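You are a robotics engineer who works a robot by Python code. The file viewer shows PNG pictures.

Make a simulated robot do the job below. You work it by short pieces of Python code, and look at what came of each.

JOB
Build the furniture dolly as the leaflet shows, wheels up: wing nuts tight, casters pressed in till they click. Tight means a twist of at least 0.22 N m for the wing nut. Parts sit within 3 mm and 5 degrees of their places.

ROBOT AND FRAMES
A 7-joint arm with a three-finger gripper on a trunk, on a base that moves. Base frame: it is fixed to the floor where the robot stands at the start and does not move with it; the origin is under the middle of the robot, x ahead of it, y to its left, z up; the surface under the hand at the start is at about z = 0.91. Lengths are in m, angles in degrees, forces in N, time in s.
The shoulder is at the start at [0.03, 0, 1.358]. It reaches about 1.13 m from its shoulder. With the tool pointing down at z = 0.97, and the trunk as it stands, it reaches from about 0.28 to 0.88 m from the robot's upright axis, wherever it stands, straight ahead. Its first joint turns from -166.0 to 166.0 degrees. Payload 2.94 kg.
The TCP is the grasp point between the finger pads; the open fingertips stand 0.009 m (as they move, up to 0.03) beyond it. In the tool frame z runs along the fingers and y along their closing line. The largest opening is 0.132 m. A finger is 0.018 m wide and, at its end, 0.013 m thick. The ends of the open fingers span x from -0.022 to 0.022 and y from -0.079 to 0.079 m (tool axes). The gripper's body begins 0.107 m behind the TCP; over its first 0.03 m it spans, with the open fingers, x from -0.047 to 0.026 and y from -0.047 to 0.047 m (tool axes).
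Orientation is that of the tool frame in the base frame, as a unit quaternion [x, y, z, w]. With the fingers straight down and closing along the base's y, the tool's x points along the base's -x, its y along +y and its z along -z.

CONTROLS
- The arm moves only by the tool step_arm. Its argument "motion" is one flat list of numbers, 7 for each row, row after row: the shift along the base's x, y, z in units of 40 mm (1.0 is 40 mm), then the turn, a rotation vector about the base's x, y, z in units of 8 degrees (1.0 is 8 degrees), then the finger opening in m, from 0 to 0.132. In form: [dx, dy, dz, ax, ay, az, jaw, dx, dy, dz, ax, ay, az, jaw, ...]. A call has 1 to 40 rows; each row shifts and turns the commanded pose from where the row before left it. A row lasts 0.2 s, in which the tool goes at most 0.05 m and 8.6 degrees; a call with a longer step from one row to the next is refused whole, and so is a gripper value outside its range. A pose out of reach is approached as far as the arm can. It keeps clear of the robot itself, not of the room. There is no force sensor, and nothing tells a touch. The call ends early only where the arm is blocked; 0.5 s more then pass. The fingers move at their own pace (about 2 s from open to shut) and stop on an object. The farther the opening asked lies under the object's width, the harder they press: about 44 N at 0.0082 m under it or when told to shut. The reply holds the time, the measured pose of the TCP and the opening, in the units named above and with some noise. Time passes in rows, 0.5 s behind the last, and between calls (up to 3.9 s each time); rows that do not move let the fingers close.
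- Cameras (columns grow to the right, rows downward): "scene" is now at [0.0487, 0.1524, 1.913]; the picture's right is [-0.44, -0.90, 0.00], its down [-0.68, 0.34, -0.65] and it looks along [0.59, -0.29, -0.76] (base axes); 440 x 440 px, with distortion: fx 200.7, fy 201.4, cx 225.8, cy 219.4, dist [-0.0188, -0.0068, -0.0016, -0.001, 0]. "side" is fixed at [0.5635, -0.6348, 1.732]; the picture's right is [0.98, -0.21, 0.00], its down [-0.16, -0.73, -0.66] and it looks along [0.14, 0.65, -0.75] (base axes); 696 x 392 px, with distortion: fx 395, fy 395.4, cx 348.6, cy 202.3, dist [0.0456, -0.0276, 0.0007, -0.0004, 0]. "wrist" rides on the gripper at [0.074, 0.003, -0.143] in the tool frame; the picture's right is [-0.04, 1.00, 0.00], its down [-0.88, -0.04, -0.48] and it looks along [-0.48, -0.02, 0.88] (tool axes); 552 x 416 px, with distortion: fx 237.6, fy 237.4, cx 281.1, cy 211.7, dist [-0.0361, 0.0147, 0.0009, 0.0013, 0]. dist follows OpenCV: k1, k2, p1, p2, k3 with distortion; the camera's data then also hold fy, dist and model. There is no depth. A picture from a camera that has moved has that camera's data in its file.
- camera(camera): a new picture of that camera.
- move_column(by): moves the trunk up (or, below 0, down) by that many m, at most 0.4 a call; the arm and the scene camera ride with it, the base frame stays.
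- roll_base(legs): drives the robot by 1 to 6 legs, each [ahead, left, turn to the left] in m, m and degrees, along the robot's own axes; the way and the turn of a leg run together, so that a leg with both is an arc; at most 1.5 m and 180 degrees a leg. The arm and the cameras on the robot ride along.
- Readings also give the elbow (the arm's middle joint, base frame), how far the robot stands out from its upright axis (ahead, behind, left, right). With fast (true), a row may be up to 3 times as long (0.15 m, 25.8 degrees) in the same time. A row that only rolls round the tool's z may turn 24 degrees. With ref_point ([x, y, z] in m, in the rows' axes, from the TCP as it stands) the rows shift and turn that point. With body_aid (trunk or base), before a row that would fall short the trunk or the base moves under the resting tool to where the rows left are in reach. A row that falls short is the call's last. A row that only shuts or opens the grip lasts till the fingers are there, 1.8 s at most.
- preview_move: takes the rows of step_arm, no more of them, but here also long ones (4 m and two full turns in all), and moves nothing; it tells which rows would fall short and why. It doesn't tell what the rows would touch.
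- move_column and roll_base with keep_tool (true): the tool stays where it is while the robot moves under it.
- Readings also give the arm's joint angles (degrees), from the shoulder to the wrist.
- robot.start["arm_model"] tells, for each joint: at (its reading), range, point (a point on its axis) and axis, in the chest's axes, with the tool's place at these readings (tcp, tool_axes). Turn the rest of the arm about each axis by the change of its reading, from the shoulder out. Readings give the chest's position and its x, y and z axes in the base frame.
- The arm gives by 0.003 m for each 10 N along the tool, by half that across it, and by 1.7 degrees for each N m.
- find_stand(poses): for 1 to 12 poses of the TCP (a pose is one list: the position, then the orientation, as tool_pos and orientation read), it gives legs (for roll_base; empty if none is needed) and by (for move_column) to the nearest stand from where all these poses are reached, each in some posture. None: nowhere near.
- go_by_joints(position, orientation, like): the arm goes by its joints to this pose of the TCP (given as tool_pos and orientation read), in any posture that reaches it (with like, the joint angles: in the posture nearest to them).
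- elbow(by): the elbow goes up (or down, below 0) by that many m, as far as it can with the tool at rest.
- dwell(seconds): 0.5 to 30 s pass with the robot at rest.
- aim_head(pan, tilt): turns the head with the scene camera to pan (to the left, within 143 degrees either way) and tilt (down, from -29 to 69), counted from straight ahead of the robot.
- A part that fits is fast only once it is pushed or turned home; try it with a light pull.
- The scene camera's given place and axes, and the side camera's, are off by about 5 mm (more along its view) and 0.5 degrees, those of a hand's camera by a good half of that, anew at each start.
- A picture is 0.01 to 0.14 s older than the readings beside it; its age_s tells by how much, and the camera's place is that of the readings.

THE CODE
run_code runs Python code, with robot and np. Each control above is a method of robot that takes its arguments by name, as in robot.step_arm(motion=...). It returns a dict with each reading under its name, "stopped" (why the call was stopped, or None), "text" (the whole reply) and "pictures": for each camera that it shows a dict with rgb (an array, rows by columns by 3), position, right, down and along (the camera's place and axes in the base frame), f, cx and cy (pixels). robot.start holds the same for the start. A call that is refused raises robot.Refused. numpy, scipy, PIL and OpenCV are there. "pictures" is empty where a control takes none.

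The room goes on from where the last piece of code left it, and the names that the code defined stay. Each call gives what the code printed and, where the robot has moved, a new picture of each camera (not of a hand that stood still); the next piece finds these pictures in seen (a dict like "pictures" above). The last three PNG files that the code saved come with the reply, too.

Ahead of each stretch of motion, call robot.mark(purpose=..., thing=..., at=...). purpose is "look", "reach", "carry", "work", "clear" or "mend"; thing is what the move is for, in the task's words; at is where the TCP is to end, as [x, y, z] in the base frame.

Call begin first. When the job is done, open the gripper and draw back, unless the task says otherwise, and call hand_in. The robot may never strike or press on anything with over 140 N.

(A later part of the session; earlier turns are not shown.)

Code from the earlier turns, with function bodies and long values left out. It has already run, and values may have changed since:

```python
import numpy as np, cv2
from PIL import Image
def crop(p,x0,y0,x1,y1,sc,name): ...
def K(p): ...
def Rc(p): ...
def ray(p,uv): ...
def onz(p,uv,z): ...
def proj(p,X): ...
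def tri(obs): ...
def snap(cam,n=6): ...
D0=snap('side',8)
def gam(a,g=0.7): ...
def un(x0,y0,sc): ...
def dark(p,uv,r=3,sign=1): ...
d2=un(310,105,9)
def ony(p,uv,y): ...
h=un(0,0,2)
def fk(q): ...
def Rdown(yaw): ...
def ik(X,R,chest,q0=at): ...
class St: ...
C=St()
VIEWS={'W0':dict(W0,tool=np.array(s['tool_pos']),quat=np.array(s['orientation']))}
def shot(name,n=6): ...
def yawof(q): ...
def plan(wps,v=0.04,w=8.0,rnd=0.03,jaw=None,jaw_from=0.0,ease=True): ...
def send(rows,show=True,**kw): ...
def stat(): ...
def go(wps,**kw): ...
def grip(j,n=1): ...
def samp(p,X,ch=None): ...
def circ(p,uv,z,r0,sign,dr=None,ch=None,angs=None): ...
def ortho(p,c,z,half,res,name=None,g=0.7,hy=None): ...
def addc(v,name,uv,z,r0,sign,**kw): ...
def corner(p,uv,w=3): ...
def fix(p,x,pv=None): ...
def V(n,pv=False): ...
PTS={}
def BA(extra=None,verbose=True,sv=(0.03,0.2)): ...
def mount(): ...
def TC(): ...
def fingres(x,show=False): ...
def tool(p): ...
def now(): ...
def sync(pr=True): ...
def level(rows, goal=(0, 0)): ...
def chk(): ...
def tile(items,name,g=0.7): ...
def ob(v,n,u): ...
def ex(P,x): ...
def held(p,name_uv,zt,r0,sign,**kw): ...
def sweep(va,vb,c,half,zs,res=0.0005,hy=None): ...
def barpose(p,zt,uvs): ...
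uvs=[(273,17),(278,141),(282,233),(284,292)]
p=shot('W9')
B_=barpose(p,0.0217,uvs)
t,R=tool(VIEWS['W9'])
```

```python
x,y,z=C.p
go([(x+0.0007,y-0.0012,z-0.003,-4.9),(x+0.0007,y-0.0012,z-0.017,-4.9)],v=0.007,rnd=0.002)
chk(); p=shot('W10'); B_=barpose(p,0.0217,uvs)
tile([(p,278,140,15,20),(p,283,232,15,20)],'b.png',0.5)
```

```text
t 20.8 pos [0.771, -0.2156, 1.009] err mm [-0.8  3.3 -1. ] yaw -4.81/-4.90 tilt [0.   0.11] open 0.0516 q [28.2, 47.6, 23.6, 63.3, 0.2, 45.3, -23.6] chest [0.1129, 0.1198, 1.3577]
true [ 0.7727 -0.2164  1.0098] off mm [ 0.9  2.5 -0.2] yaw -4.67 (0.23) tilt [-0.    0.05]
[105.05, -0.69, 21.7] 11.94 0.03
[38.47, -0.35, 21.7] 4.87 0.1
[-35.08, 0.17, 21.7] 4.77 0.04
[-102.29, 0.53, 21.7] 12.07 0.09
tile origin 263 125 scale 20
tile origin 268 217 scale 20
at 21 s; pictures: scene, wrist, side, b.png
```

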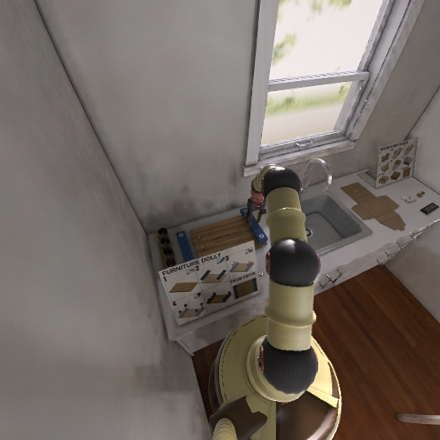

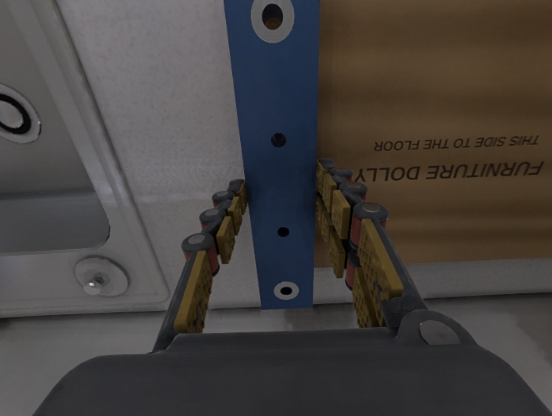

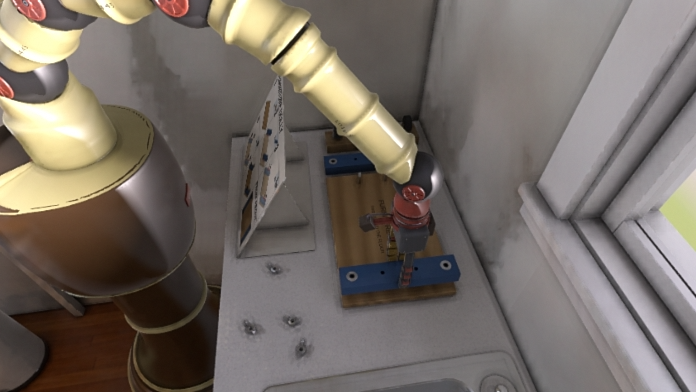

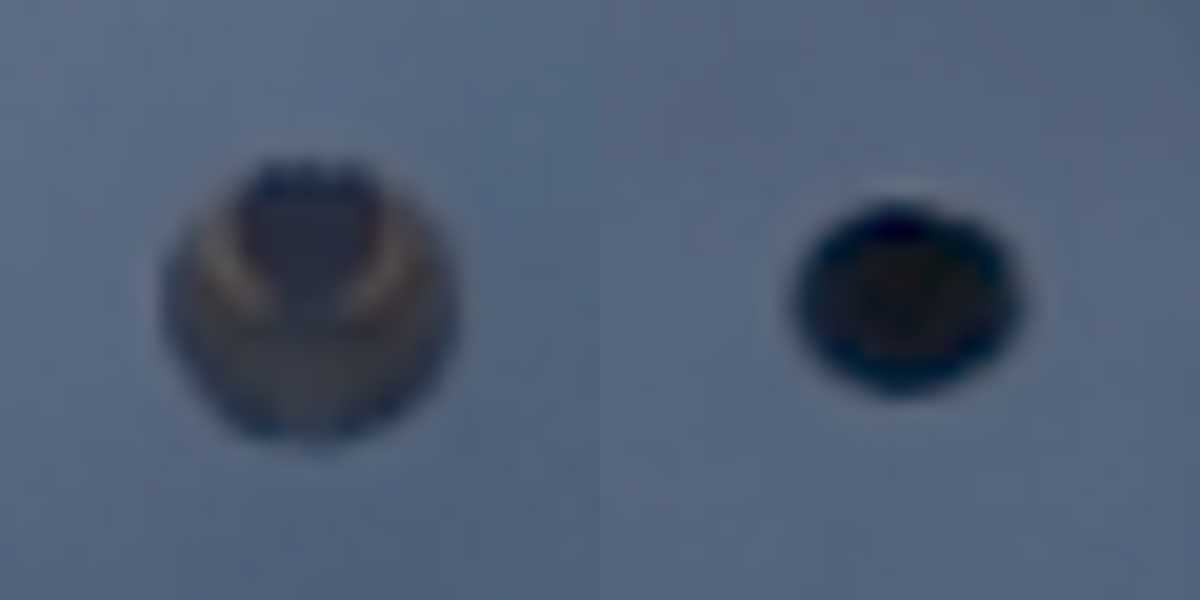

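```python
x,y,z=C.p
go([(x,y,0.9765,C.yaw)],v=0.012); chk(); p=shot('W11'); B_=barpose(p,0.0217,uvs)
tile([(p,278,140,15,20),(p,283,232,15,20)],'b.png',0.5)
D=V('D0')
for k,uv in[('Bs0',d2(208,505)),('Bs1',d2(829,442))]: print(k,circ(D,uv,0.9394,0.012,-1,ch=[1,0,0]))
print([onz(D,d2(*uv),0.9696).round(4) for uv in[(446,614),(684,586)]])
print('rack',[onz(D,d2(*uv),0.912).round(4) for uv in[(157,432),(972,355)]])
```

```text
t 22.0 pos [0.7716, -0.2168, 0.9789] err mm [-0.2  2.1  2.4] yaw -4.82/-4.90 tilt [-0.1   0.23] open 0.0516 q [28.3, 50.7, 23.8, 61.5, 0.3, 43.9, -23.7] chest [0.1121, 0.12, 1.3576]
true [ 0.7725 -0.2181  0.9781] off mm [0.7 0.8 1.6] yaw -4.70 (0.20) tilt [-0.11  0.21]
[106.15, -0.46, 21.7] 12.16 0.04
[37.21, -1.37, 21.7] 4.25 0.43
[-37.74, 1.14, 21.7] 6.78 0.4
[-106.2, 0.24, 21.7] 12.4 0.09
tile origin 263 125 scale 20
tile origin 268 217 scale 20
Bs0 (array([332.58942897, 160.74138272]), np.float64(0.012130252315218996), 0.16540375206313374, array([0.69978634, 0.20609622, 0.9394    ]))
Bs1 (array([401.62592793, 153.90608447]), np.float64(0.012168334913086418), 0.12287931659021693, array([0.90622331, 0.19270413, 0.9394    ]))
[array([0.757 , 0.1118, 0.9696]), array([0.831 , 0.1085, 0.9696])]
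rack [array([0.6942, 0.275 , 0.912 ]), array([0.9806, 0.2553, 0.912 ])]
at 22 s; pictures: scene, wrist, side, b.png
```

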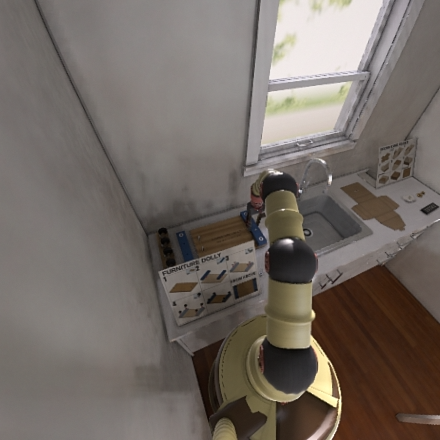

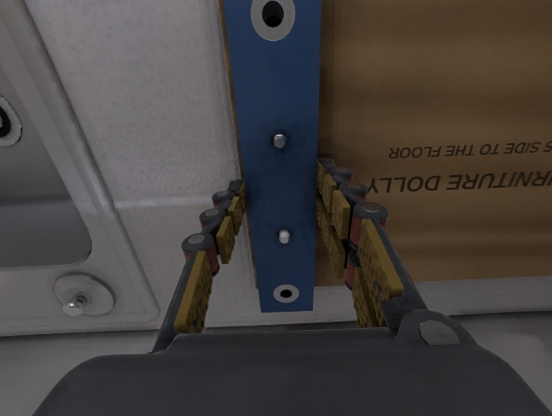

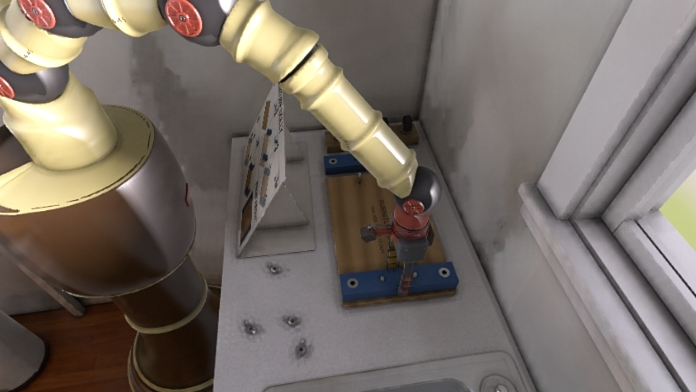

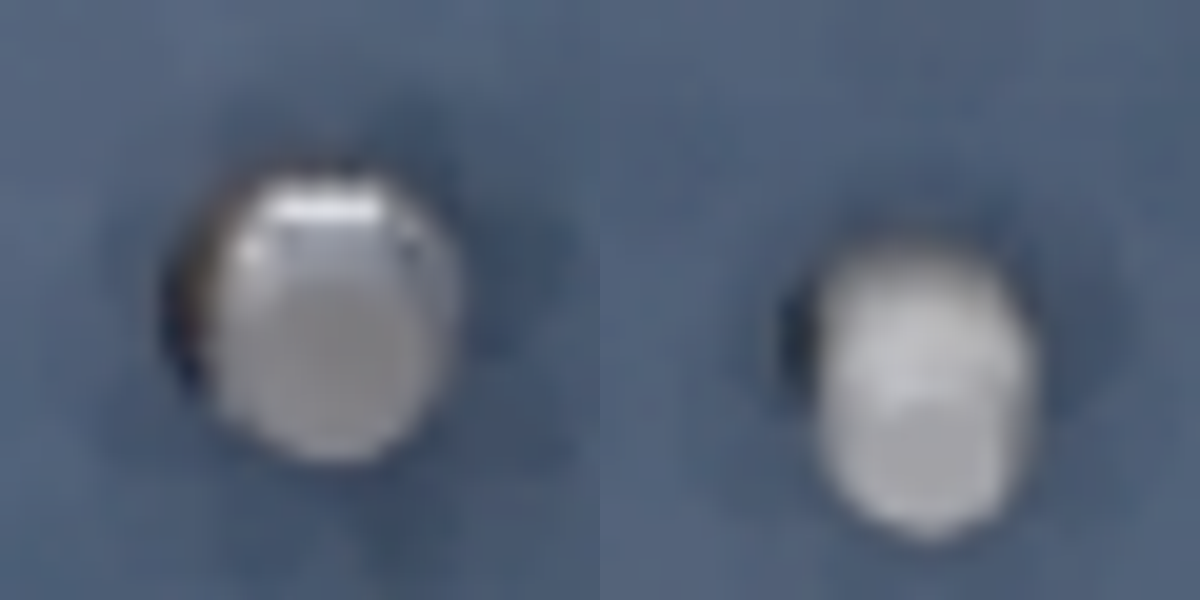

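```python
x,y,z=C.p
robot.mark(purpose='clear',thing='first blue bar',at=[x,y,1.04])
grip(0.072,1); p=shot('W12')
rows=plan([(x,y,1.055,C.yaw),(0.803,0.198,1.075,-3.7),(0.803,0.198,1.055,-3.7)],v=0.04,rnd=0.04)
robot.mark(purpose='reach',thing='second blue bar',at=[0.803,0.199,0.946])
send(rows); chk(); p=shot('W13')
Image.fromarray(gam(p['rgb'])).resize((1104,832),Image.BICUBIC).save('a.png')
VIEWS['D2']=snap('side',6); crop(gam(VIEWS['D2']['rgb']),325,235,470,345,8,'c.png')
```

```text
t 22.9 pos [0.7717, -0.2167, 0.9762] err mm [-0.1  2.2 -0.3] yaw -4.82/-4.90 tilt [-0.1   0.35] open 0.072 q [28.3, 50.7, 24.0, 61.6, 0.3, 43.7, -23.7] chest [0.1118, 0.1199, 1.3578]
t 26.9 pos [0.8024, 0.2007, 1.0532] err mm [-0.6  2.7 -1.8] yaw -3.78/-3.70 tilt [0. 0.] open 0.072 q [-6.5, 36.7, 27.2, 73.1, 0.1, 42.7, 10.3] chest [0.1115, 0.124, 1.3581]
true [0.8034 0.201  1.0536] off mm [ 0.4  3.  -1.4] yaw -3.81 (-0.11) tilt [-0.04 -0.04]
at 27 s; pictures: scene, wrist, side, a.png, c.png
```

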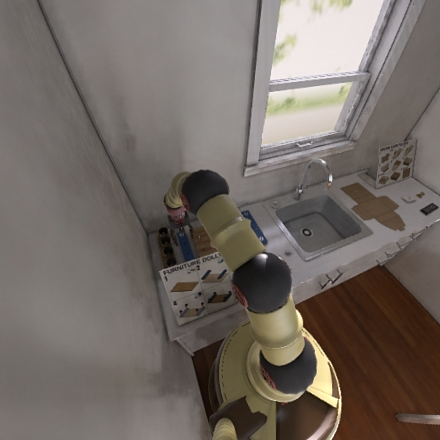

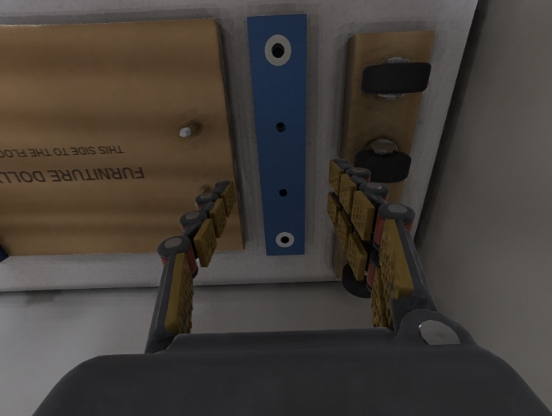

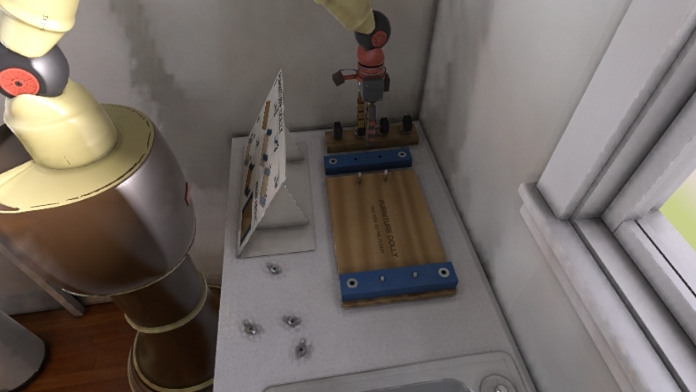

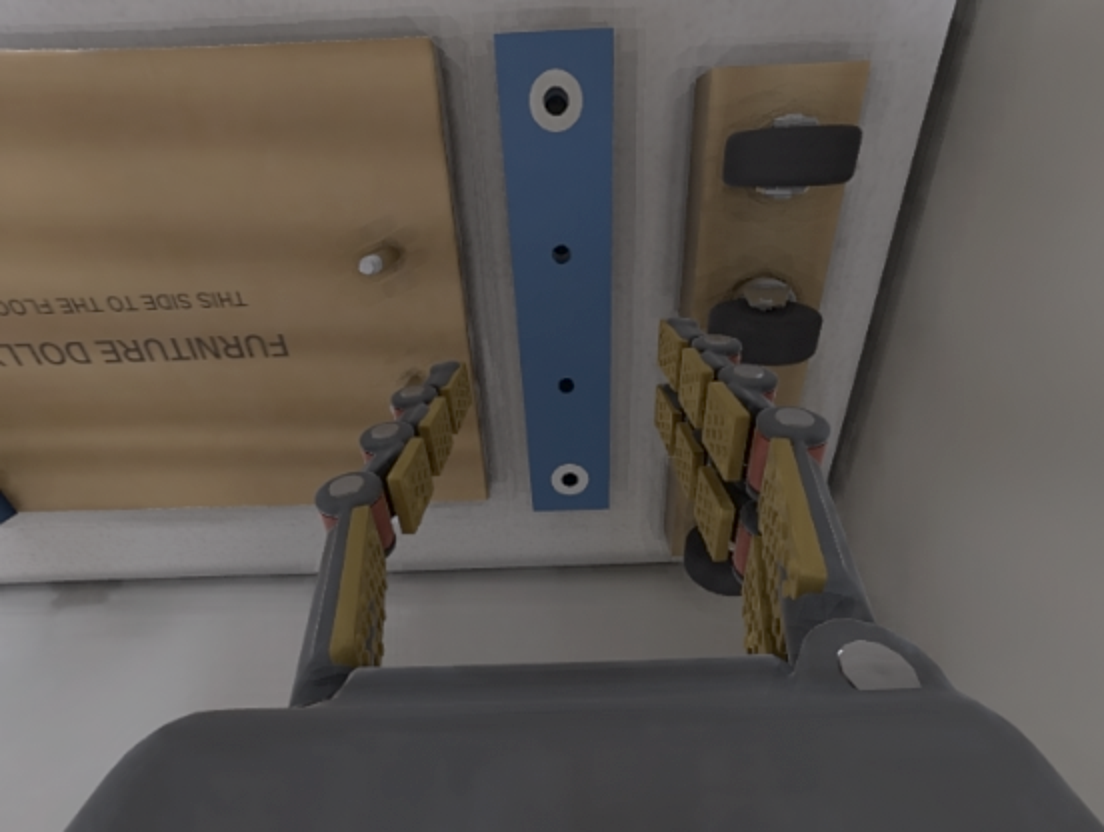

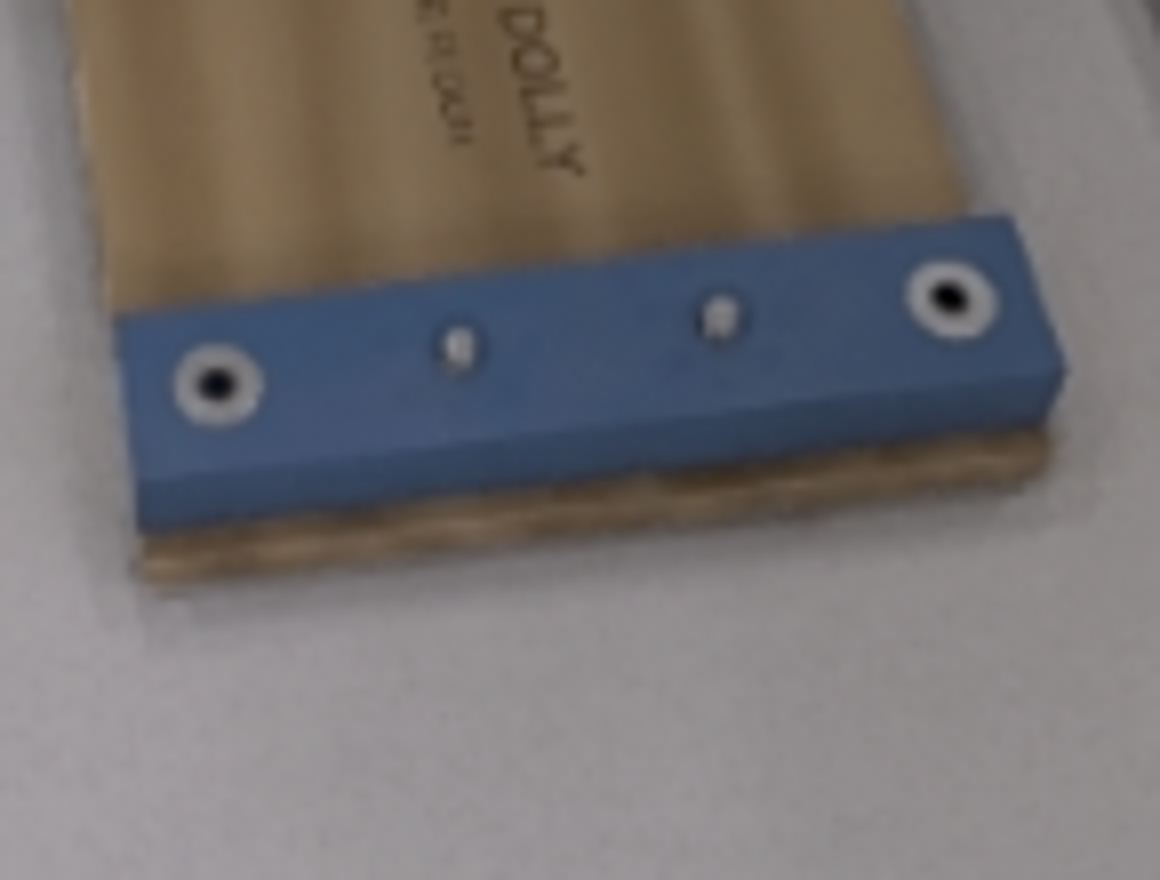

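```python
zb=0.9405
addc('W13','Bs0',h(556,100),zb,0.012,-1,ch=[1,0,0]);addc('W13','Bs1',h(569,479),zb,0.012,-1,ch=[1,0,0])
addc('W13','Bh0',h(561,254),zb,0.0048,1,ch=[0,0,1]);addc('W13','Bh1',h(566,385),zb,0.0048,1,ch=[0,0,1])
addc('D0','Bs0',d2(208,505),zb,0.012,-1,ch=[1,0,0]);addc('D0','Bs1',d2(829,442),zb,0.012,-1,ch=[1,0,0])
ob('D0','Bh0',dark(D0,d2(410,486),2));ob('D0','Bh1',dark(D0,d2(630,464),2))
ob('W5','tA0',un(273,123,30)(345,415));ob('W5','tA1',un(276,207,30)(333,410));ob('W6','tA0',un(376,158,30)(388,395));ob('W8','tA0',un(366,150,30)(372,395))
ob('W11','tA0',un(263,125,20)(338,372));ob('W11','tA1',un(268,217,20)(330,462))
ob('D0','tB0',d2(446,614));ob('D0','tB1',d2(684,586))
addc('W12','As0m',(273,13),0.960,0.012,-1,ch=[1,0,0],angs=np.arange(-110,111,8.));addc('W12','As1m',(286,293),0.960,0.012,-1,ch=[1,0,0])
addc('D2','As0m',(352,283),0.960,0.012,-1,ch=[1,0,0]);addc('D2','As1m',(443.5,272),0.960,0.012,-1,ch=[1,0,0])
ex1=ex
def ex(P,x):
    za=P['As0'][2]
    L=np.linalg.norm(P['As0']-P['As1'])
    return np.r_[ex1(P,x),[(P[k][2]-za)/0.0002 for k in('Bs0','Bs1','Bh0','Bh1')],(np.linalg.norm(P['Bs0']-P['Bs1'])-L)/0.0001,(np.linalg.norm(P['As0m']-P['As1m'])-L)/0.0001,(P['As0m'][2]-P['As1m'][2])/0.0003]
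SV=(0.08,0.7)
MP,MR=mount(); print(MP)
BA(ex,sv=SV)
tile([(VIEWS['W13'],187,131,12,25),(VIEWS['W13'],395,110,75,4)],'a.png',0.5)
```

```text
W13 Bs0 [277.48  50.15] r 12.03 e 0.05 [0.7012 0.2087 0.9405]
W13 Bs1 [284.45 239.33] r 12.08 e 0.1 [0.9087 0.1935 0.9405]
W13 Bh0 [280.18 126.83] r 4.74 e 0.09 [0.7681 0.2037 0.9405]
W13 Bh1 [282.66 192.36] r 4.71 e 0.12 [0.8418 0.1984 0.9405]
D0 Bs0 [332.59 160.74] r 12.23 e 0.17 [0.6989 0.2162 0.9405]
D0 Bs1 [401.63 153.91] r 12.27 e 0.13 [0.9063 0.202  0.9405]
W12 As0m [271.25  16.78] r 12.14 e 0.03 [ 0.665  -0.2091  0.96  ]
W12 As1m [285.11 295.76] r 12.13 e 0.08 [ 0.8738 -0.2262  0.96  ]
D2 As0m [351.75 282.61] r 12.23 e 0.15 [ 0.664  -0.2017  0.96  ]
D2 As1m [443.47 271.95] r 12.06 e 0.13 [ 0.8715 -0.2184  0.96  ]
[ 0.07390259  0.00281878 -0.14321709]
wrist [-0.03  0.4   0.16 -0.75  0.88  2.96] [0.1  0.13 0.12 0.47 0.72 1.23]
side [-0.2   0.23  0.02  0.57  1.76 -2.76] [0.15 0.17 0.14 3.   2.66 1.72] cost 21.9
Ah0 [ 0.7006 -0.3162  0.9382] [0.5 0.4 1.6]
Ah1 [ 0.774  -0.3222  0.9383] [0.6 0.4 1.6]
As0 [ 0.6341 -0.3107  0.9383] [0.4 0.4 1.6]
As0m [ 0.6671 -0.2084  0.9592] [0.5 0.6 1.6]
As1 [ 0.8413 -0.3278  0.9383] [0.7 0.5 1.6]
As1m [ 0.8743 -0.2253  0.9592] [0.8 0.6 1.6]
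Bh0 [0.77   0.2047 0.9383] [0.8 0.8 1.6]
Bh1 [0.8436 0.1994 0.9383] [0.9 0.8 1.6]
Bs0 [0.7031 0.2096 0.9383] [0.8 0.8 1.6]
Bs1 [0.9105 0.1947 0.9383] [1.  0.9 1.6]
n1 [ 0.4371 -0.244   0.9157] [0.6 0.7 2. ]
n2 [ 0.4992 -0.1081  0.9157] [0.6 1.  2. ]
n3 [ 0.5255 -0.247   0.9155] [0.6 0.6 2. ]
n4 [ 0.5366 -0.3122  0.9161] [0.7 0.6 2. ]
tA0 [ 0.7337 -0.2138  0.9684] [0.4 0.4 1.6]
tA1 [ 0.807  -0.2198  0.9684] [0.6 0.4 1.6]
W0 [ 0.04  0.01  0.   -0.25  0.24  0.37] big {}
W1 [ 0.04 -0.02 -0.03  0.6   0.24 -0.28] big {}
W2 [-0.01 -0.03 -0.01  0.18 -0.24  0.67] big {}
D0 [0.] big {}
W3 [-0.01 -0.    0.01  0.23  0.13 -0.65] big {}
W13 [ 0.    0.03  0.01 -0.44  0.03 -0.13] big {}
W5 [ 0.    0.01  0.01 -0.19  0.03 -0.04] big {}
W6 [-0.   -0.01 -0.    0.2  -0.08  0.05] big {}
W8 [-0.04  0.01 -0.01 -0.09 -1.11 -0.38] big {}
W11 [ 0.   -0.01 -0.01  0.23  0.12  0.21] big {}
W12 [ 0.02  0.01  0.   -0.47  0.45  0.2 ] big {}
D2 [0.] big {}
tile origin 175 119 scale 25
tile origin 320 35 scale 4
at 27 s; pictures: a.png
```

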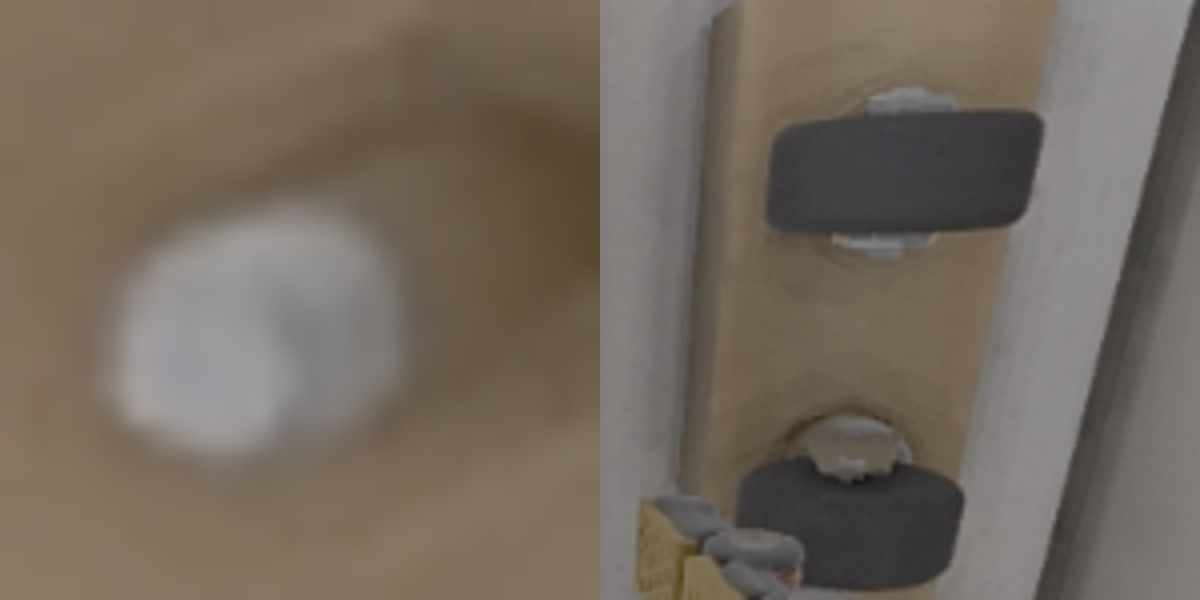

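```python
ob('W13','tB0',un(175,119,25)(200,372))
BA(ex,verbose=False,sv=SV); print(PTS['tB0'])
tt=un(320,35,4); print('wheel edges',[onz(V('W13'),tt(*uv),0.995).round(3) for uv in[(168,190),(443,150),(140,520)]],'rack',[onz(V('W13'),tt(*uv),0.94).round(3) for uv in[(130,100),(105,450)]])
def off():
    t,y,tl=now(); return t-C.p
cB=(PTS['Bs0']+PTS['Bs1'])/2; d=PTS['Bs1']-PTS['Bs0']; yB=np.degrees(np.arctan2(d[1],d[0])); print(cB,yB)
sync()
send(level(plan([(cB[0],cB[1],1.02,yB),(cB[0],cB[1],0.945,yB)],v=0.028,jaw=0.068)))
chk(); p=shot('W14')
Image.fromarray(gam(p['rgb'])).resize((1104,832),Image.BICUBIC).save('a.png')
```

```text
wrist [-0.04  0.4   0.19 -0.76  0.85  2.97] [0.1  0.13 0.11 0.47 0.72 1.23]
side [-0.2   0.21  0.05  1.06  1.64 -2.78] [0.15 0.17 0.13 2.96 2.65 1.72] cost 22.4
[0.76057222 0.11471409 0.96815186]
wheel edges [array([0.737, 0.269, 0.995]), array([0.735, 0.32 , 0.995]), array([0.8  , 0.266, 0.995])] rack [array([0.719, 0.277, 0.94 ]), array([0.799, 0.272, 0.94 ])]
[0.80673711 0.20211881 0.93826334] -4.154447183261039
true [0.803  0.2013 1.0535] off mm [ 0.   3.3 -1.5] yaw -3.88 (-0.18) tilt [-0.04 -0.  ]
t 28.4 pos [0.8056, 0.2016, 0.9416] err mm [-1.1 -0.5 -3.4] yaw -3.78/-4.15 tilt [-0.12 -0.11] open 0.068 q [-6.6, 47.2, 29.1, 67.3, 0.0, 36.2, 10.5] chest [0.1134, 0.1236, 1.3573]
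true [0.8072 0.202  0.9415] off mm [ 0.5 -0.1 -3.5] yaw -3.91 (0.24) tilt [-0.29  0.01]
at 28 s; pictures: scene, wrist, side, a.png
```

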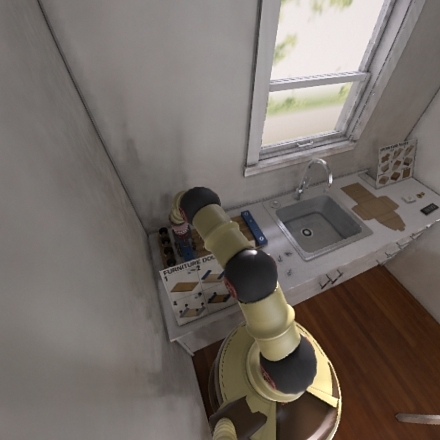

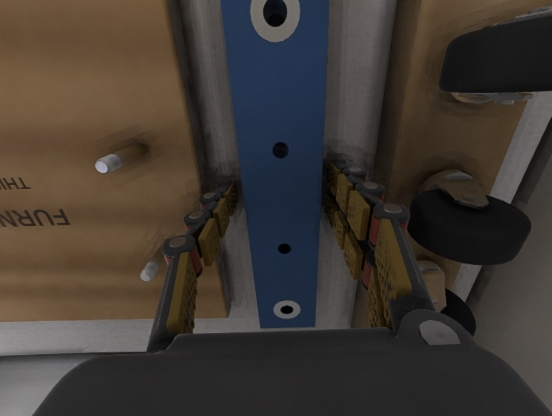

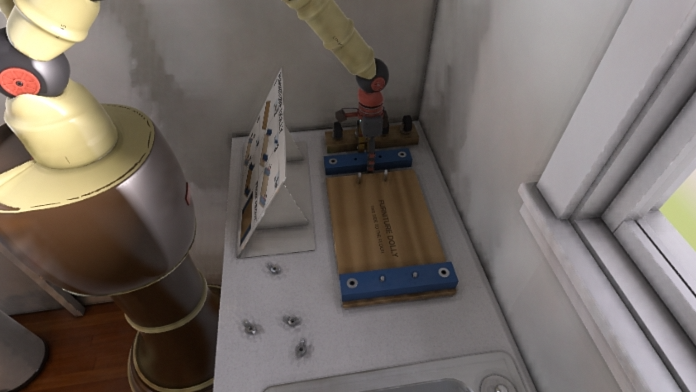

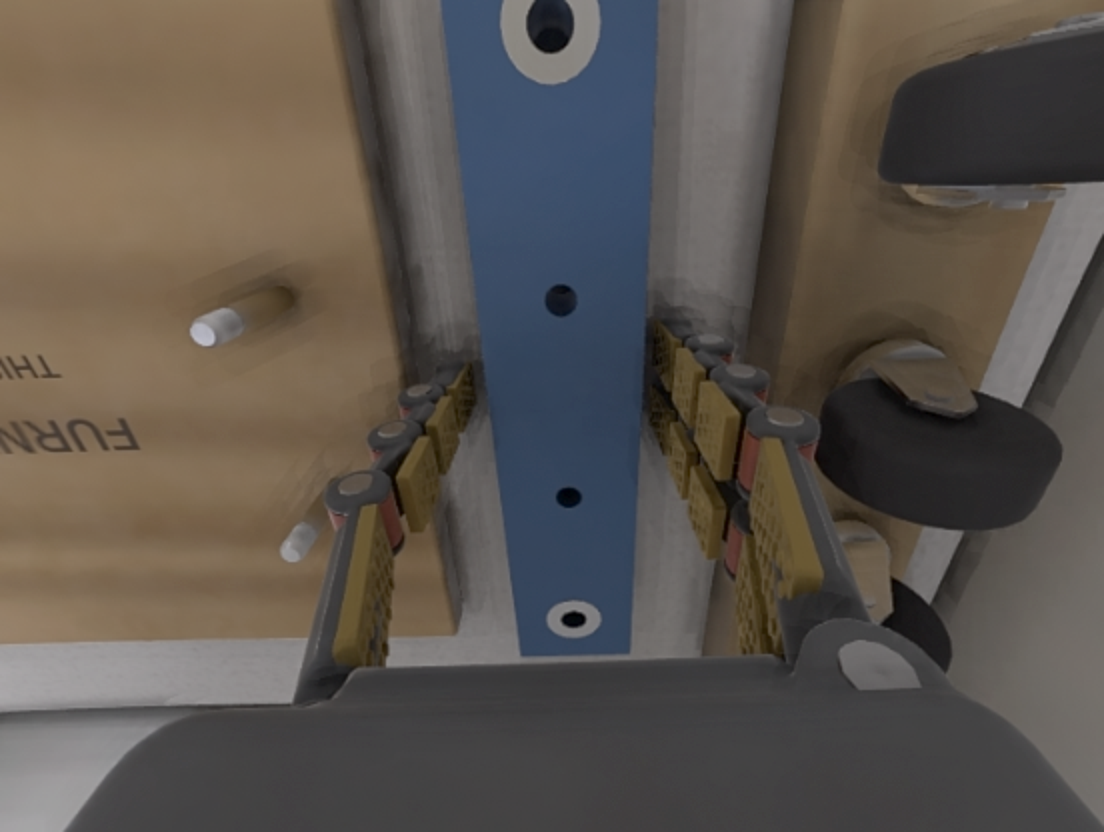

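```python
zb=0.9383
addc('W14','Bs0',h(550,25),zb,0.012,-1,ch=[1,0,0],angs=np.arange(-110,111,8.));addc('W14','Bs1',h(573,619),zb,0.012,-1,ch=[1,0,0])
addc('W14','Bh0',h(561,300),zb,0.0048,1,ch=[0,0,1]);addc('W14','Bh1',h(568,497),zb,0.0048,1,ch=[0,0,1])
tile([(VIEWS['W14'],106,164,15,20),(VIEWS['W14'],147,273,15,20)],'a.png',0.7)
chk()
send([[0,0,0.0025/.04,0,0,0,0.0],[0,0,0,0,0,0,0.0]]); chk(); p=shot('W15')
uvs=[(273,12),(280,150),(284,248),(286,309)]
B_=barpose(p,0.005,uvs)
robot.mark(purpose='carry',thing='second blue bar onto the far studs',at=[0.797,0.112,0.965])
go([(C.p[0],C.p[1],0.975,C.yaw)],v=0.018); chk(); p=shot('W16'); B_=barpose(p,0.005,uvs)
```

```text
W14 Bs0 [274.66  11.87] r 12.2 e 0.04 [0.7016 0.2101 0.9383]
W14 Bs1 [286.42 309.42] r 12.25 e 0.07 [0.9126 0.1946 0.9383]
W14 Bh0 [280.04 149.94] r 4.98 e 0.03 [0.7694 0.2051 0.9383]
W14 Bh1 [283.94 248.36] r 4.86 e 0.07 [0.8443 0.1996 0.9383]
tile origin 91 149 scale 20
tile origin 132 258 scale 20
true [0.8072 0.202  0.9415] off mm [ 0.5 -0.1 -3.5] yaw -3.91 (0.24) tilt [-0.29  0.01]
t 29.6 pos [0.8064, 0.2014, 0.9452] err mm [-0.3 -0.7 -2.3] yaw -3.90/-4.15 tilt [ 0.11 -0.23] open 0.0517 q [-6.6, 46.8, 29.2, 67.6, 0.0, 36.0, 10.5] chest [0.1129, 0.1235, 1.3573]
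true [0.8061 0.2022 0.9454] off mm [-0.7  0.1 -2.1] yaw -3.86 (0.29) tilt [ 0.09 -0.04]
[102.31, -0.16, 5.0] 11.88 0.03
[36.15, -0.13, 5.0] 4.83 0.05
[-36.75, -0.14, 5.0] 4.75 0.03
[-103.33, -0.07, 5.0] 11.92 0.06
t 30.5 pos [0.8064, 0.2014, 0.9739] err mm [-0.3 -0.7 -1.1] yaw -3.90/-4.15 tilt [ 0.11 -0.23] open 0.0517 q [-6.6, 43.9, 28.8, 69.2, -0.1, 37.7, 10.6] chest [0.1119, 0.1248, 1.3573]
true [0.8064 0.2029 0.9735] off mm [-0.4  0.8 -1.5] yaw -3.91 (0.25) tilt [ 0.05 -0.09]
[102.3, -0.18, 5.0] 11.88 0.02
[36.19, -0.17, 5.0] 4.86 0.08
[-36.78, -0.13, 5.0] 4.76 0.05
[-103.32, -0.08, 5.0] 11.92 0.07
at 30 s; pictures: scene, wrist, side, a.png
```

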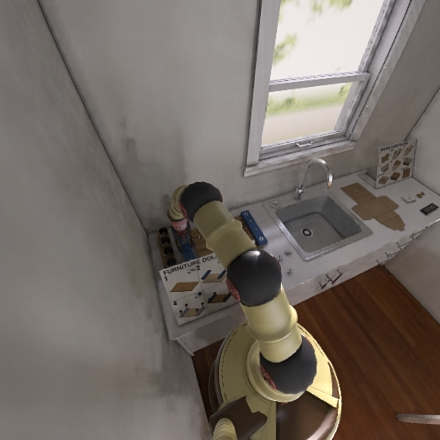

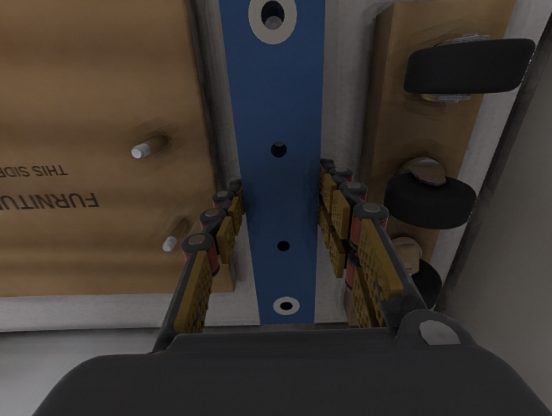

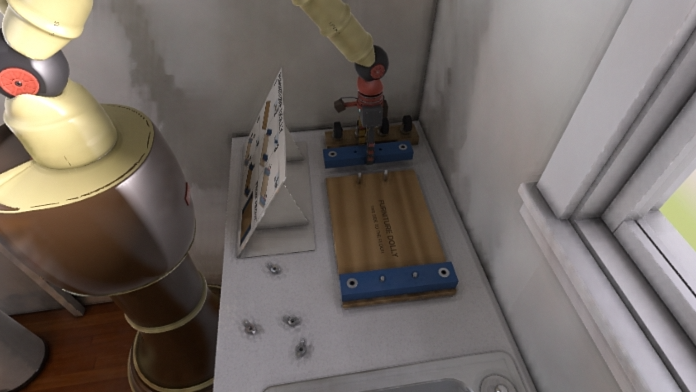

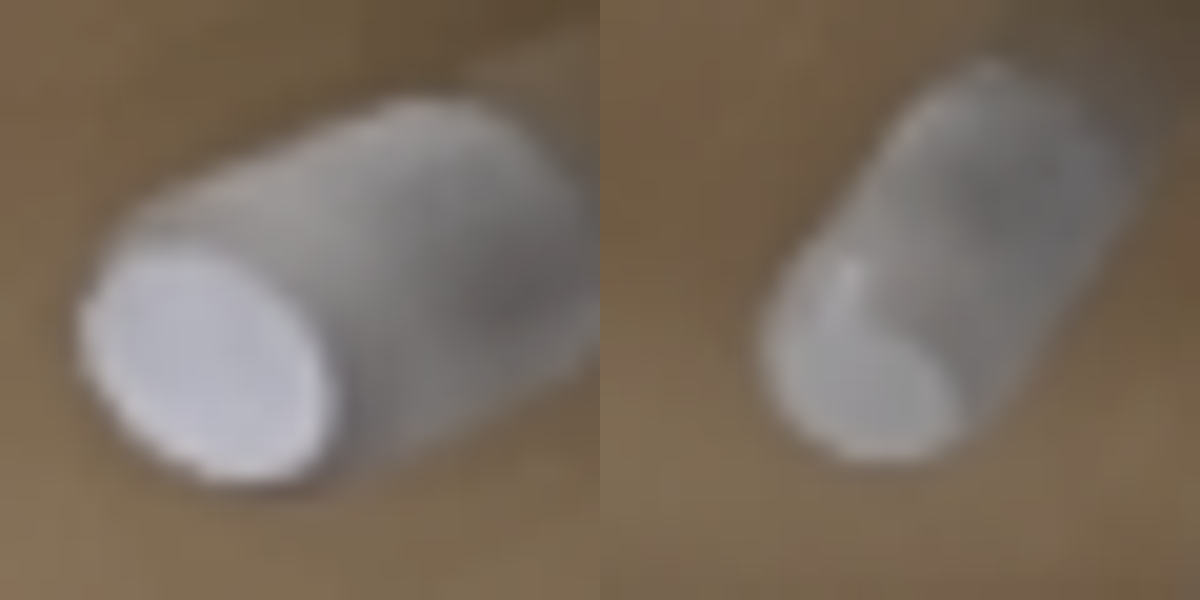

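```python
ob('W14','tB0',un(91,149,20)(205,366));ob('W14','tB1',un(132,258,20)(268,396))
ex2=ex
def ex(P,x): return np.r_[ex2(P,x),[(P[k][2]-P['tA0'][2])/0.0003 for k in('tB0','tB1')],(np.linalg.norm(P['tB0']-P['tB1'])-np.linalg.norm(P['Bh0']-P['Bh1']))/0.0002]
BA(ex,verbose=False,sv=SV); print({k:PTS[k].round(4) for k in('tB0','tB1','tA0','tA1','Bs0','Bs1')})
cS=(PTS['tB0']+PTS['tB1'])/2; d=PTS['tB1']-PTS['tB0']; yS=np.degrees(np.arctan2(d[1],d[0])); print(cS,yS,np.linalg.norm(PTS['Bs0']-PTS['Bs1']))
B_=barpose(VIEWS['W16'],0.0065,uvs)
o=off(); print(o)
bc=(B_[1]+B_[2])/2
tx,ty=cS[0]+bc[0]-o[0],cS[1]-bc[1]-o[1]
go([(C.p[0],C.p[1],1.021,C.yaw),(tx,ty,1.021,yS-0.25),(tx,ty,1.011,yS-0.25)],v=0.024,rnd=0.02)
chk(); p=shot('W17'); B_=barpose(p,0.0065,uvs)
t,R=tool(p)
for b,k in((B_[1],'tB0'),(B_[2],'tB1')):
    X=t+R@(b+[0,0,0.028]); print(k,X.round(4),((PTS[k]-X)*1000).round(1))
tile([(p,279,149,15,20)],'b.png',0.5)
print('pred stud',((proj(V('W17'),PTS['tB0'])[0]+.5-(264,134))*20-.5).round(0),'if centred',((proj(TC(),B_[1]+[0,0,t[2]-0.0065-PTS['tB0'][2]])[0]+.5-(264,134))*20-.5).round(0))
```

```text
wrist [-0.03  0.38  0.2  -0.69  0.88  2.96] [0.1  0.11 0.1  0.4  0.71 1.23]
side [-0.16  0.24  0.09  0.79  2.2  -2.95] [0.14 0.16 0.13 2.84 2.56 1.64] cost 25.1
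{'tB0': array([0.761 , 0.1153, 0.9683]), 'tB1': array([0.8345, 0.1097, 0.9685]), 'tA0': array([ 0.7338, -0.2138,  0.9684]), 'tA1': array([ 0.8071, -0.2198,  0.9684]), 'Bs0': array([0.7037, 0.21  , 0.9384]), 'Bs1': array([0.911 , 0.1948, 0.9385])}
[0.79774997 0.11248793 0.96840436] -4.329114935597642 0.2079171074749546
[102.62, -0.15, 6.5] 12.0 0.02
[35.83, -0.17, 6.5] 4.91 0.07
[-37.89, -0.16, 6.5] 4.81 0.05
[-105.1, -0.14, 6.5] 12.04 0.07
[-0.00038098  0.00080828 -0.00154425]
t 32.3 pos [0.799, 0.1106, 1.0109] err mm [ 1.9 -1.2 -0.1] yaw -4.24/-4.58 tilt [-0.11  0.12] open 0.0517 q [1.3, 38.9, 29.1, 72.8, 0.2, 38.9, 2.9] chest [0.1136, 0.1231, 1.3563]
true [0.7987 0.1096 1.0104] off mm [ 1.6 -2.2 -0.6] yaw -4.38 (0.19) tilt [-0.2   0.08]
[102.59, -0.15, 6.5] 11.99 0.02
[35.79, -0.17, 6.5] 4.93 0.07
[-37.84, -0.21, 6.5] 4.79 0.06
[-105.08, -0.14, 6.5] 12.04 0.05
tB0 [0.7629 0.1123 0.976 ] [-1.9  3.  -7.7]
tB1 [0.8363 0.1066 0.9758] [-1.8  3.1 -7.3]
tile origin 264 134 scale 20
pred stud [373.  27.] if centred [300.  87.]
at 32 s; pictures: scene, wrist, side, b.png
```

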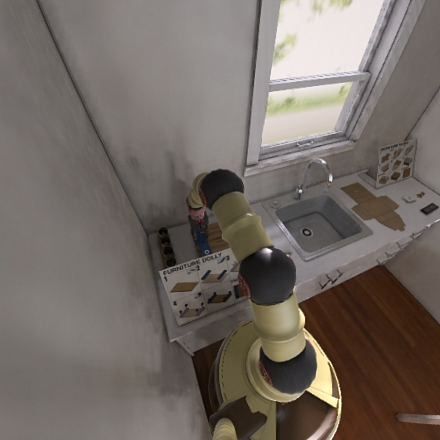

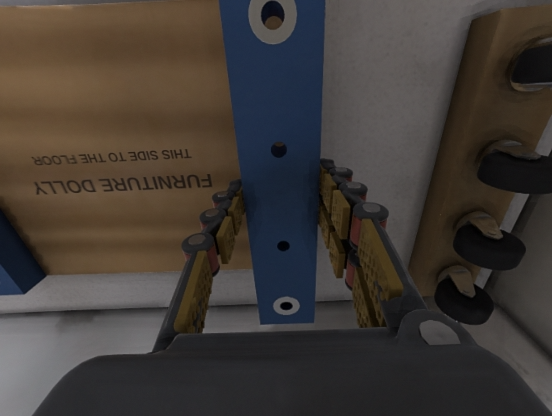

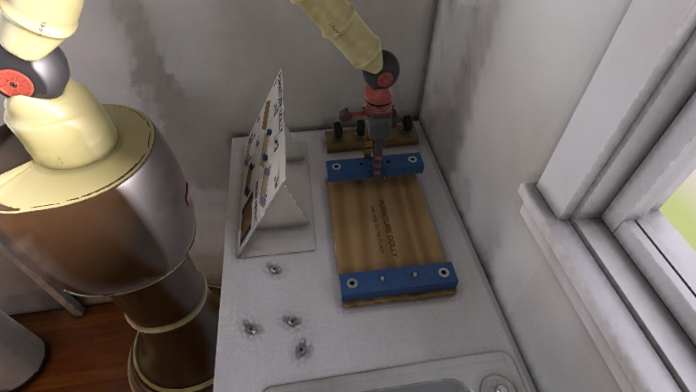

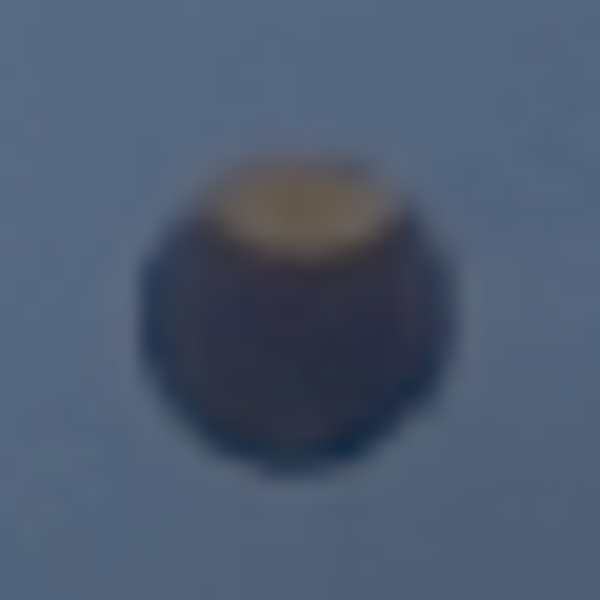

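```python
x,y,z=C.p
go([(x-0.0018,y+0.0030,z-0.0045,C.yaw)],v=0.004)
chk(); p=shot('W18'); t,R=tool(p)
for b,k in((B_[1],'tB0'),(B_[2],'tB1')):
    X=t+R@(b+[0,0,0.028]); print(k,X.round(4),((PTS[k]-X)*1000).round(1))
tile([(p,279,149,15,20)],'b.png',0.5)
print('pred stud',((proj(V('W18'),PTS['tB0'])[0]+.5-(264,134))*20-.5).round(0),'if centred',((proj(TC(),B_[1]+[0,0,t[2]-0.0065-PTS['tB0'][2]])[0]+.5-(264,134))*20-.5).round(0))
```

```text
t 32.9 pos [0.7963, 0.1151, 1.0055] err mm [ 1.   0.3 -1. ] yaw -4.24/-4.58 tilt [-0.23  0.01] open 0.0517 q [0.9, 38.9, 29.4, 73.0, 0.1, 38.3, 3.4] chest [0.1132, 0.1231, 1.3562]
true [0.7953 0.1135 1.0063] off mm [ 0.  -1.3 -0.2] yaw -4.41 (0.17) tilt [-0.1   0.06]
tB0 [0.7595 0.1162 0.9719] [ 1.4 -0.9 -3.6]
tB1 [0.833  0.1105 0.9718] [ 1.6 -0.8 -3.3]
tile origin 264 134 scale 20
pred stud [280. 151.] if centred [300. 109.]
at 33 s; pictures: scene, wrist, side, b.png
```

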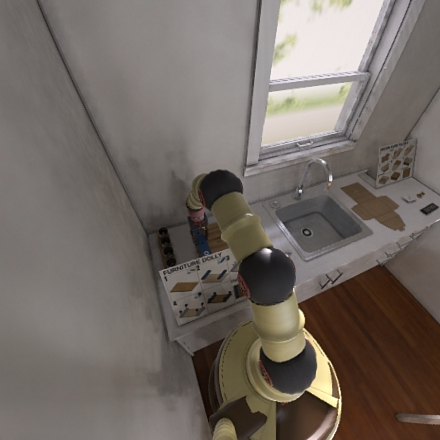

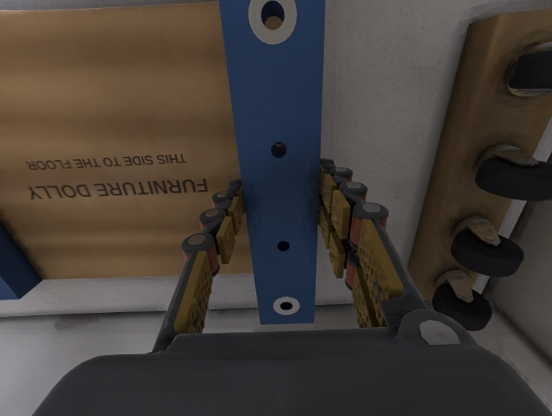

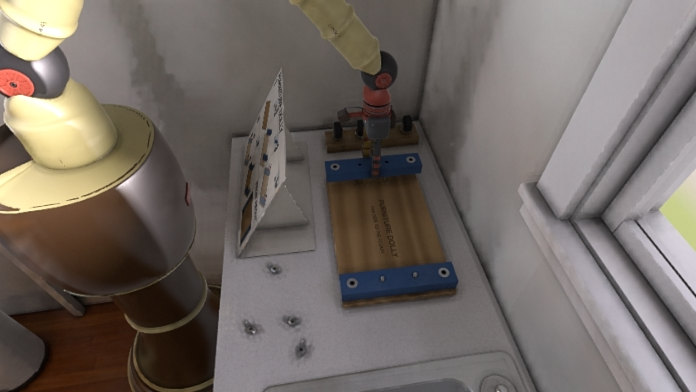

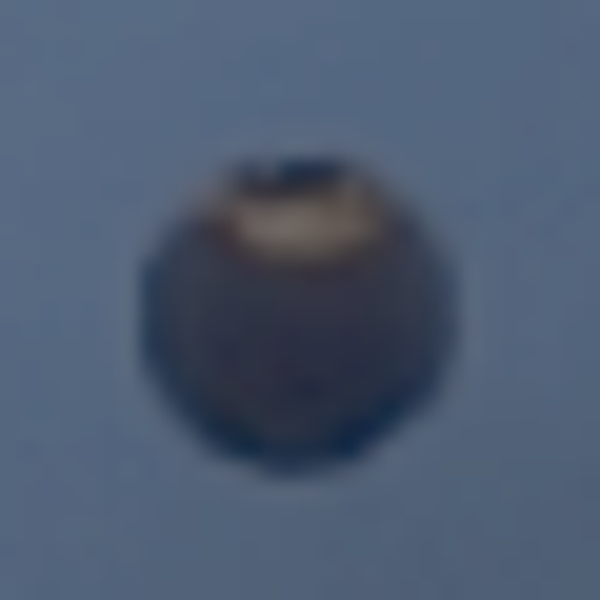

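```python
x,y,z=C.p
go([(x+0.0003,y-0.0004,z-0.013,C.yaw)],v=0.007)
chk(); p=shot('W19'); b2=barpose(p,0.0065,uvs)
if abs(b2[3][0]-B_[3][0])<0.0006:
    go([(C.p[0],C.p[1],0.9655,C.yaw)],v=0.011); chk(); p2=shot('W20'); b2=barpose(p2,0.0065,uvs)
    tile([(p,279,149,15,20),(p2,279,149,15,20)],'b.png',0.5)
```

```text
t 33.9 pos [0.7963, 0.1128, 0.9929] err mm [ 0.7 -1.6 -0.6] yaw -4.24/-4.58 tilt [-0.11  0.12] open 0.0517 q [1.1, 39.9, 29.8, 72.6, 0.2, 37.3, 3.2] chest [0.1132, 0.1231, 1.3563]
true [0.7955 0.1116 0.9945] off mm [-0.1 -2.8  1. ] yaw -4.35 (0.23) tilt [-0.03  0.05]
[102.6, -0.14, 6.5] 11.98 0.02
[35.84, -0.19, 6.5] 4.88 0.05
[-37.87, -0.18, 6.5] 4.8 0.04
[-105.22, -0.15, 6.5] 12.09 0.1
t 35.2 pos [0.7964, 0.1135, 0.9656] err mm [ 0.8 -0.9  0.1] yaw -4.36/-4.58 tilt [0.   0.11] open 0.0517 q [1.0, 42.4, 30.4, 71.3, 0.2, 35.4, 3.4] chest [0.1151, 0.1242, 1.3565]
true [0.7965 0.1138 0.9653] off mm [ 0.9 -0.6 -0.2] yaw -4.59 (-0.01) tilt [ 0.05 -0.03]
[103.13, -0.18, 6.5] 12.07 0.04
[35.92, 0.74, 6.5] 4.47 0.34
[-38.32, -0.36, 6.5] 4.87 0.51
[-108.02, -0.13, 6.5] 12.35 0.1
tile origin 264 134 scale 20
tile origin 264 134 scale 20
at 35 s; pictures: scene, wrist, side, b.png
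```

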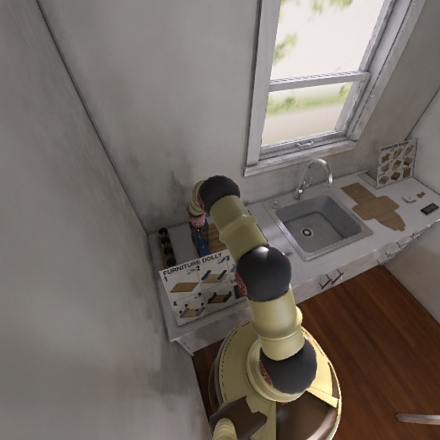

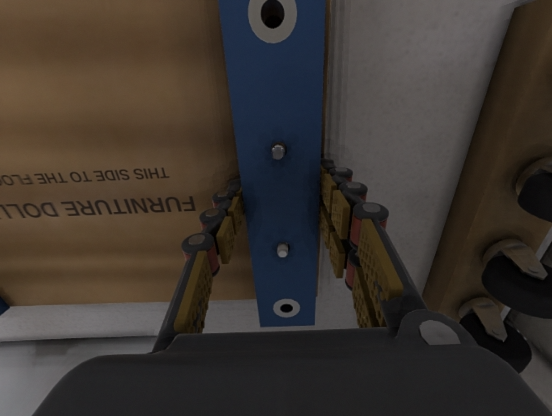

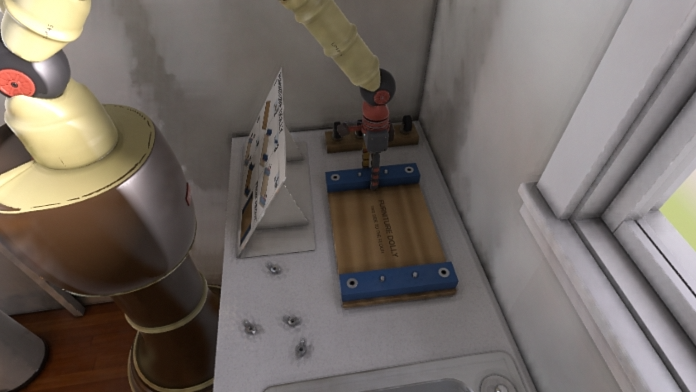

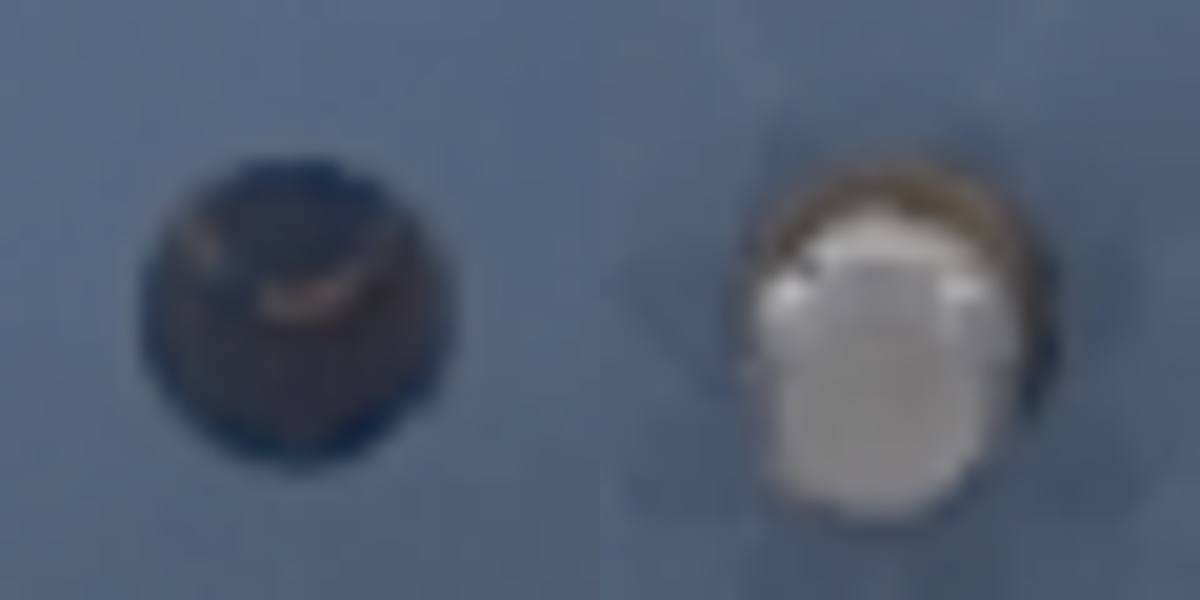

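```python
ims=[np.array(Image.fromarray(gam(VIEWS[k]['rgb'],0.55)).crop((175,145,395,275)).resize((1100,650),Image.BICUBIC)) for k in('W19','W20')]
Image.fromarray(np.vstack(ims)).save('a.png')
def shift(a,b,box):
    x0,y0,x1,y1=box; A=a['rgb'].astype(np.float32)[y0:y1,x0:x1].mean(2);B=b['rgb'].astype(np.float32)[y0:y1,x0:x1].mean(2)
    M=np.eye(2,3,dtype=np.float32)
    try: cc,M=cv2.findTransformECC(A,B,M,cv2.MOTION_TRANSLATION,(3,100,1e-5),None,1); return M[:,2].round(2),round(cc,2)
    except Exception as e: return None
for nm,box in[('Lk1',(186,233,212,256)),('Lk2',(203,208,224,224)),('Rk1',(356,203,386,224)),('Rk2',(342,182,365,196)),('Rk3',(332,168,350,178)),('body',(400,312,460,350))]:
    print(nm,shift(VIEWS['W19'],VIEWS['W20'],box),shift(VIEWS['W10'],VIEWS['W11'],box))
print(C.last['text'])
```

```text
Lk1 (array([ 0.03, -0.02], dtype=float32), 0.98) (array([-0.08,  0.07], dtype=float32), 0.99)
Lk2 (array([-0.01,  0.  ], dtype=float32), 0.98) (array([-0.02, -0.02], dtype=float32), 1.0)
Rk1 (array([ 0.04, -0.03], dtype=float32), 0.99) (array([0.04, 0.01], dtype=float32), 0.98)
Rk2 (array([-0.03,  0.05], dtype=float32), 1.0) (array([ 0.11, -0.03], dtype=float32), 0.96)
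Rk3 (array([ 0.16, -0.01], dtype=float32), 0.99) (array([-0.11, -0.04], dtype=float32), 0.98)
body (array([ 0.14, -0.02], dtype=float32), 0.93) (array([-0.29, -0.23], dtype=float32), 0.8)
clock: 35.2
tool_pos: [0.7964, 0.1135, 0.9656]
orientation: [0.038, 0.999, 0.001, 0.0]
opening: 0.0517
joint angles: [1.0, 42.4, 30.4, 71.3, 0.2, 35.4, 3.4]
elbow: [0.5105, 0.1176, 1.5497]
joints allow a turn about the tool's z of: [160.0, -170.0]
trunk travel left (down, up): [-0.422, 0.118]
robot x, y, heading: [0.1038, 0.1207, -0.1]
stands out: [0.744, 0.275, 0.274, 0.27]
chest position: [0.1151, 0.1242, 1.3565]
chest axes: [[1.0, 0.0013, -0.0074], [-0.0013, 1.0, -0.0006], [0.0074, 0.0006, 1.0]]
head pan, tilt: [-26.3, 49.0]
at 35 s; pictures: a.png
```

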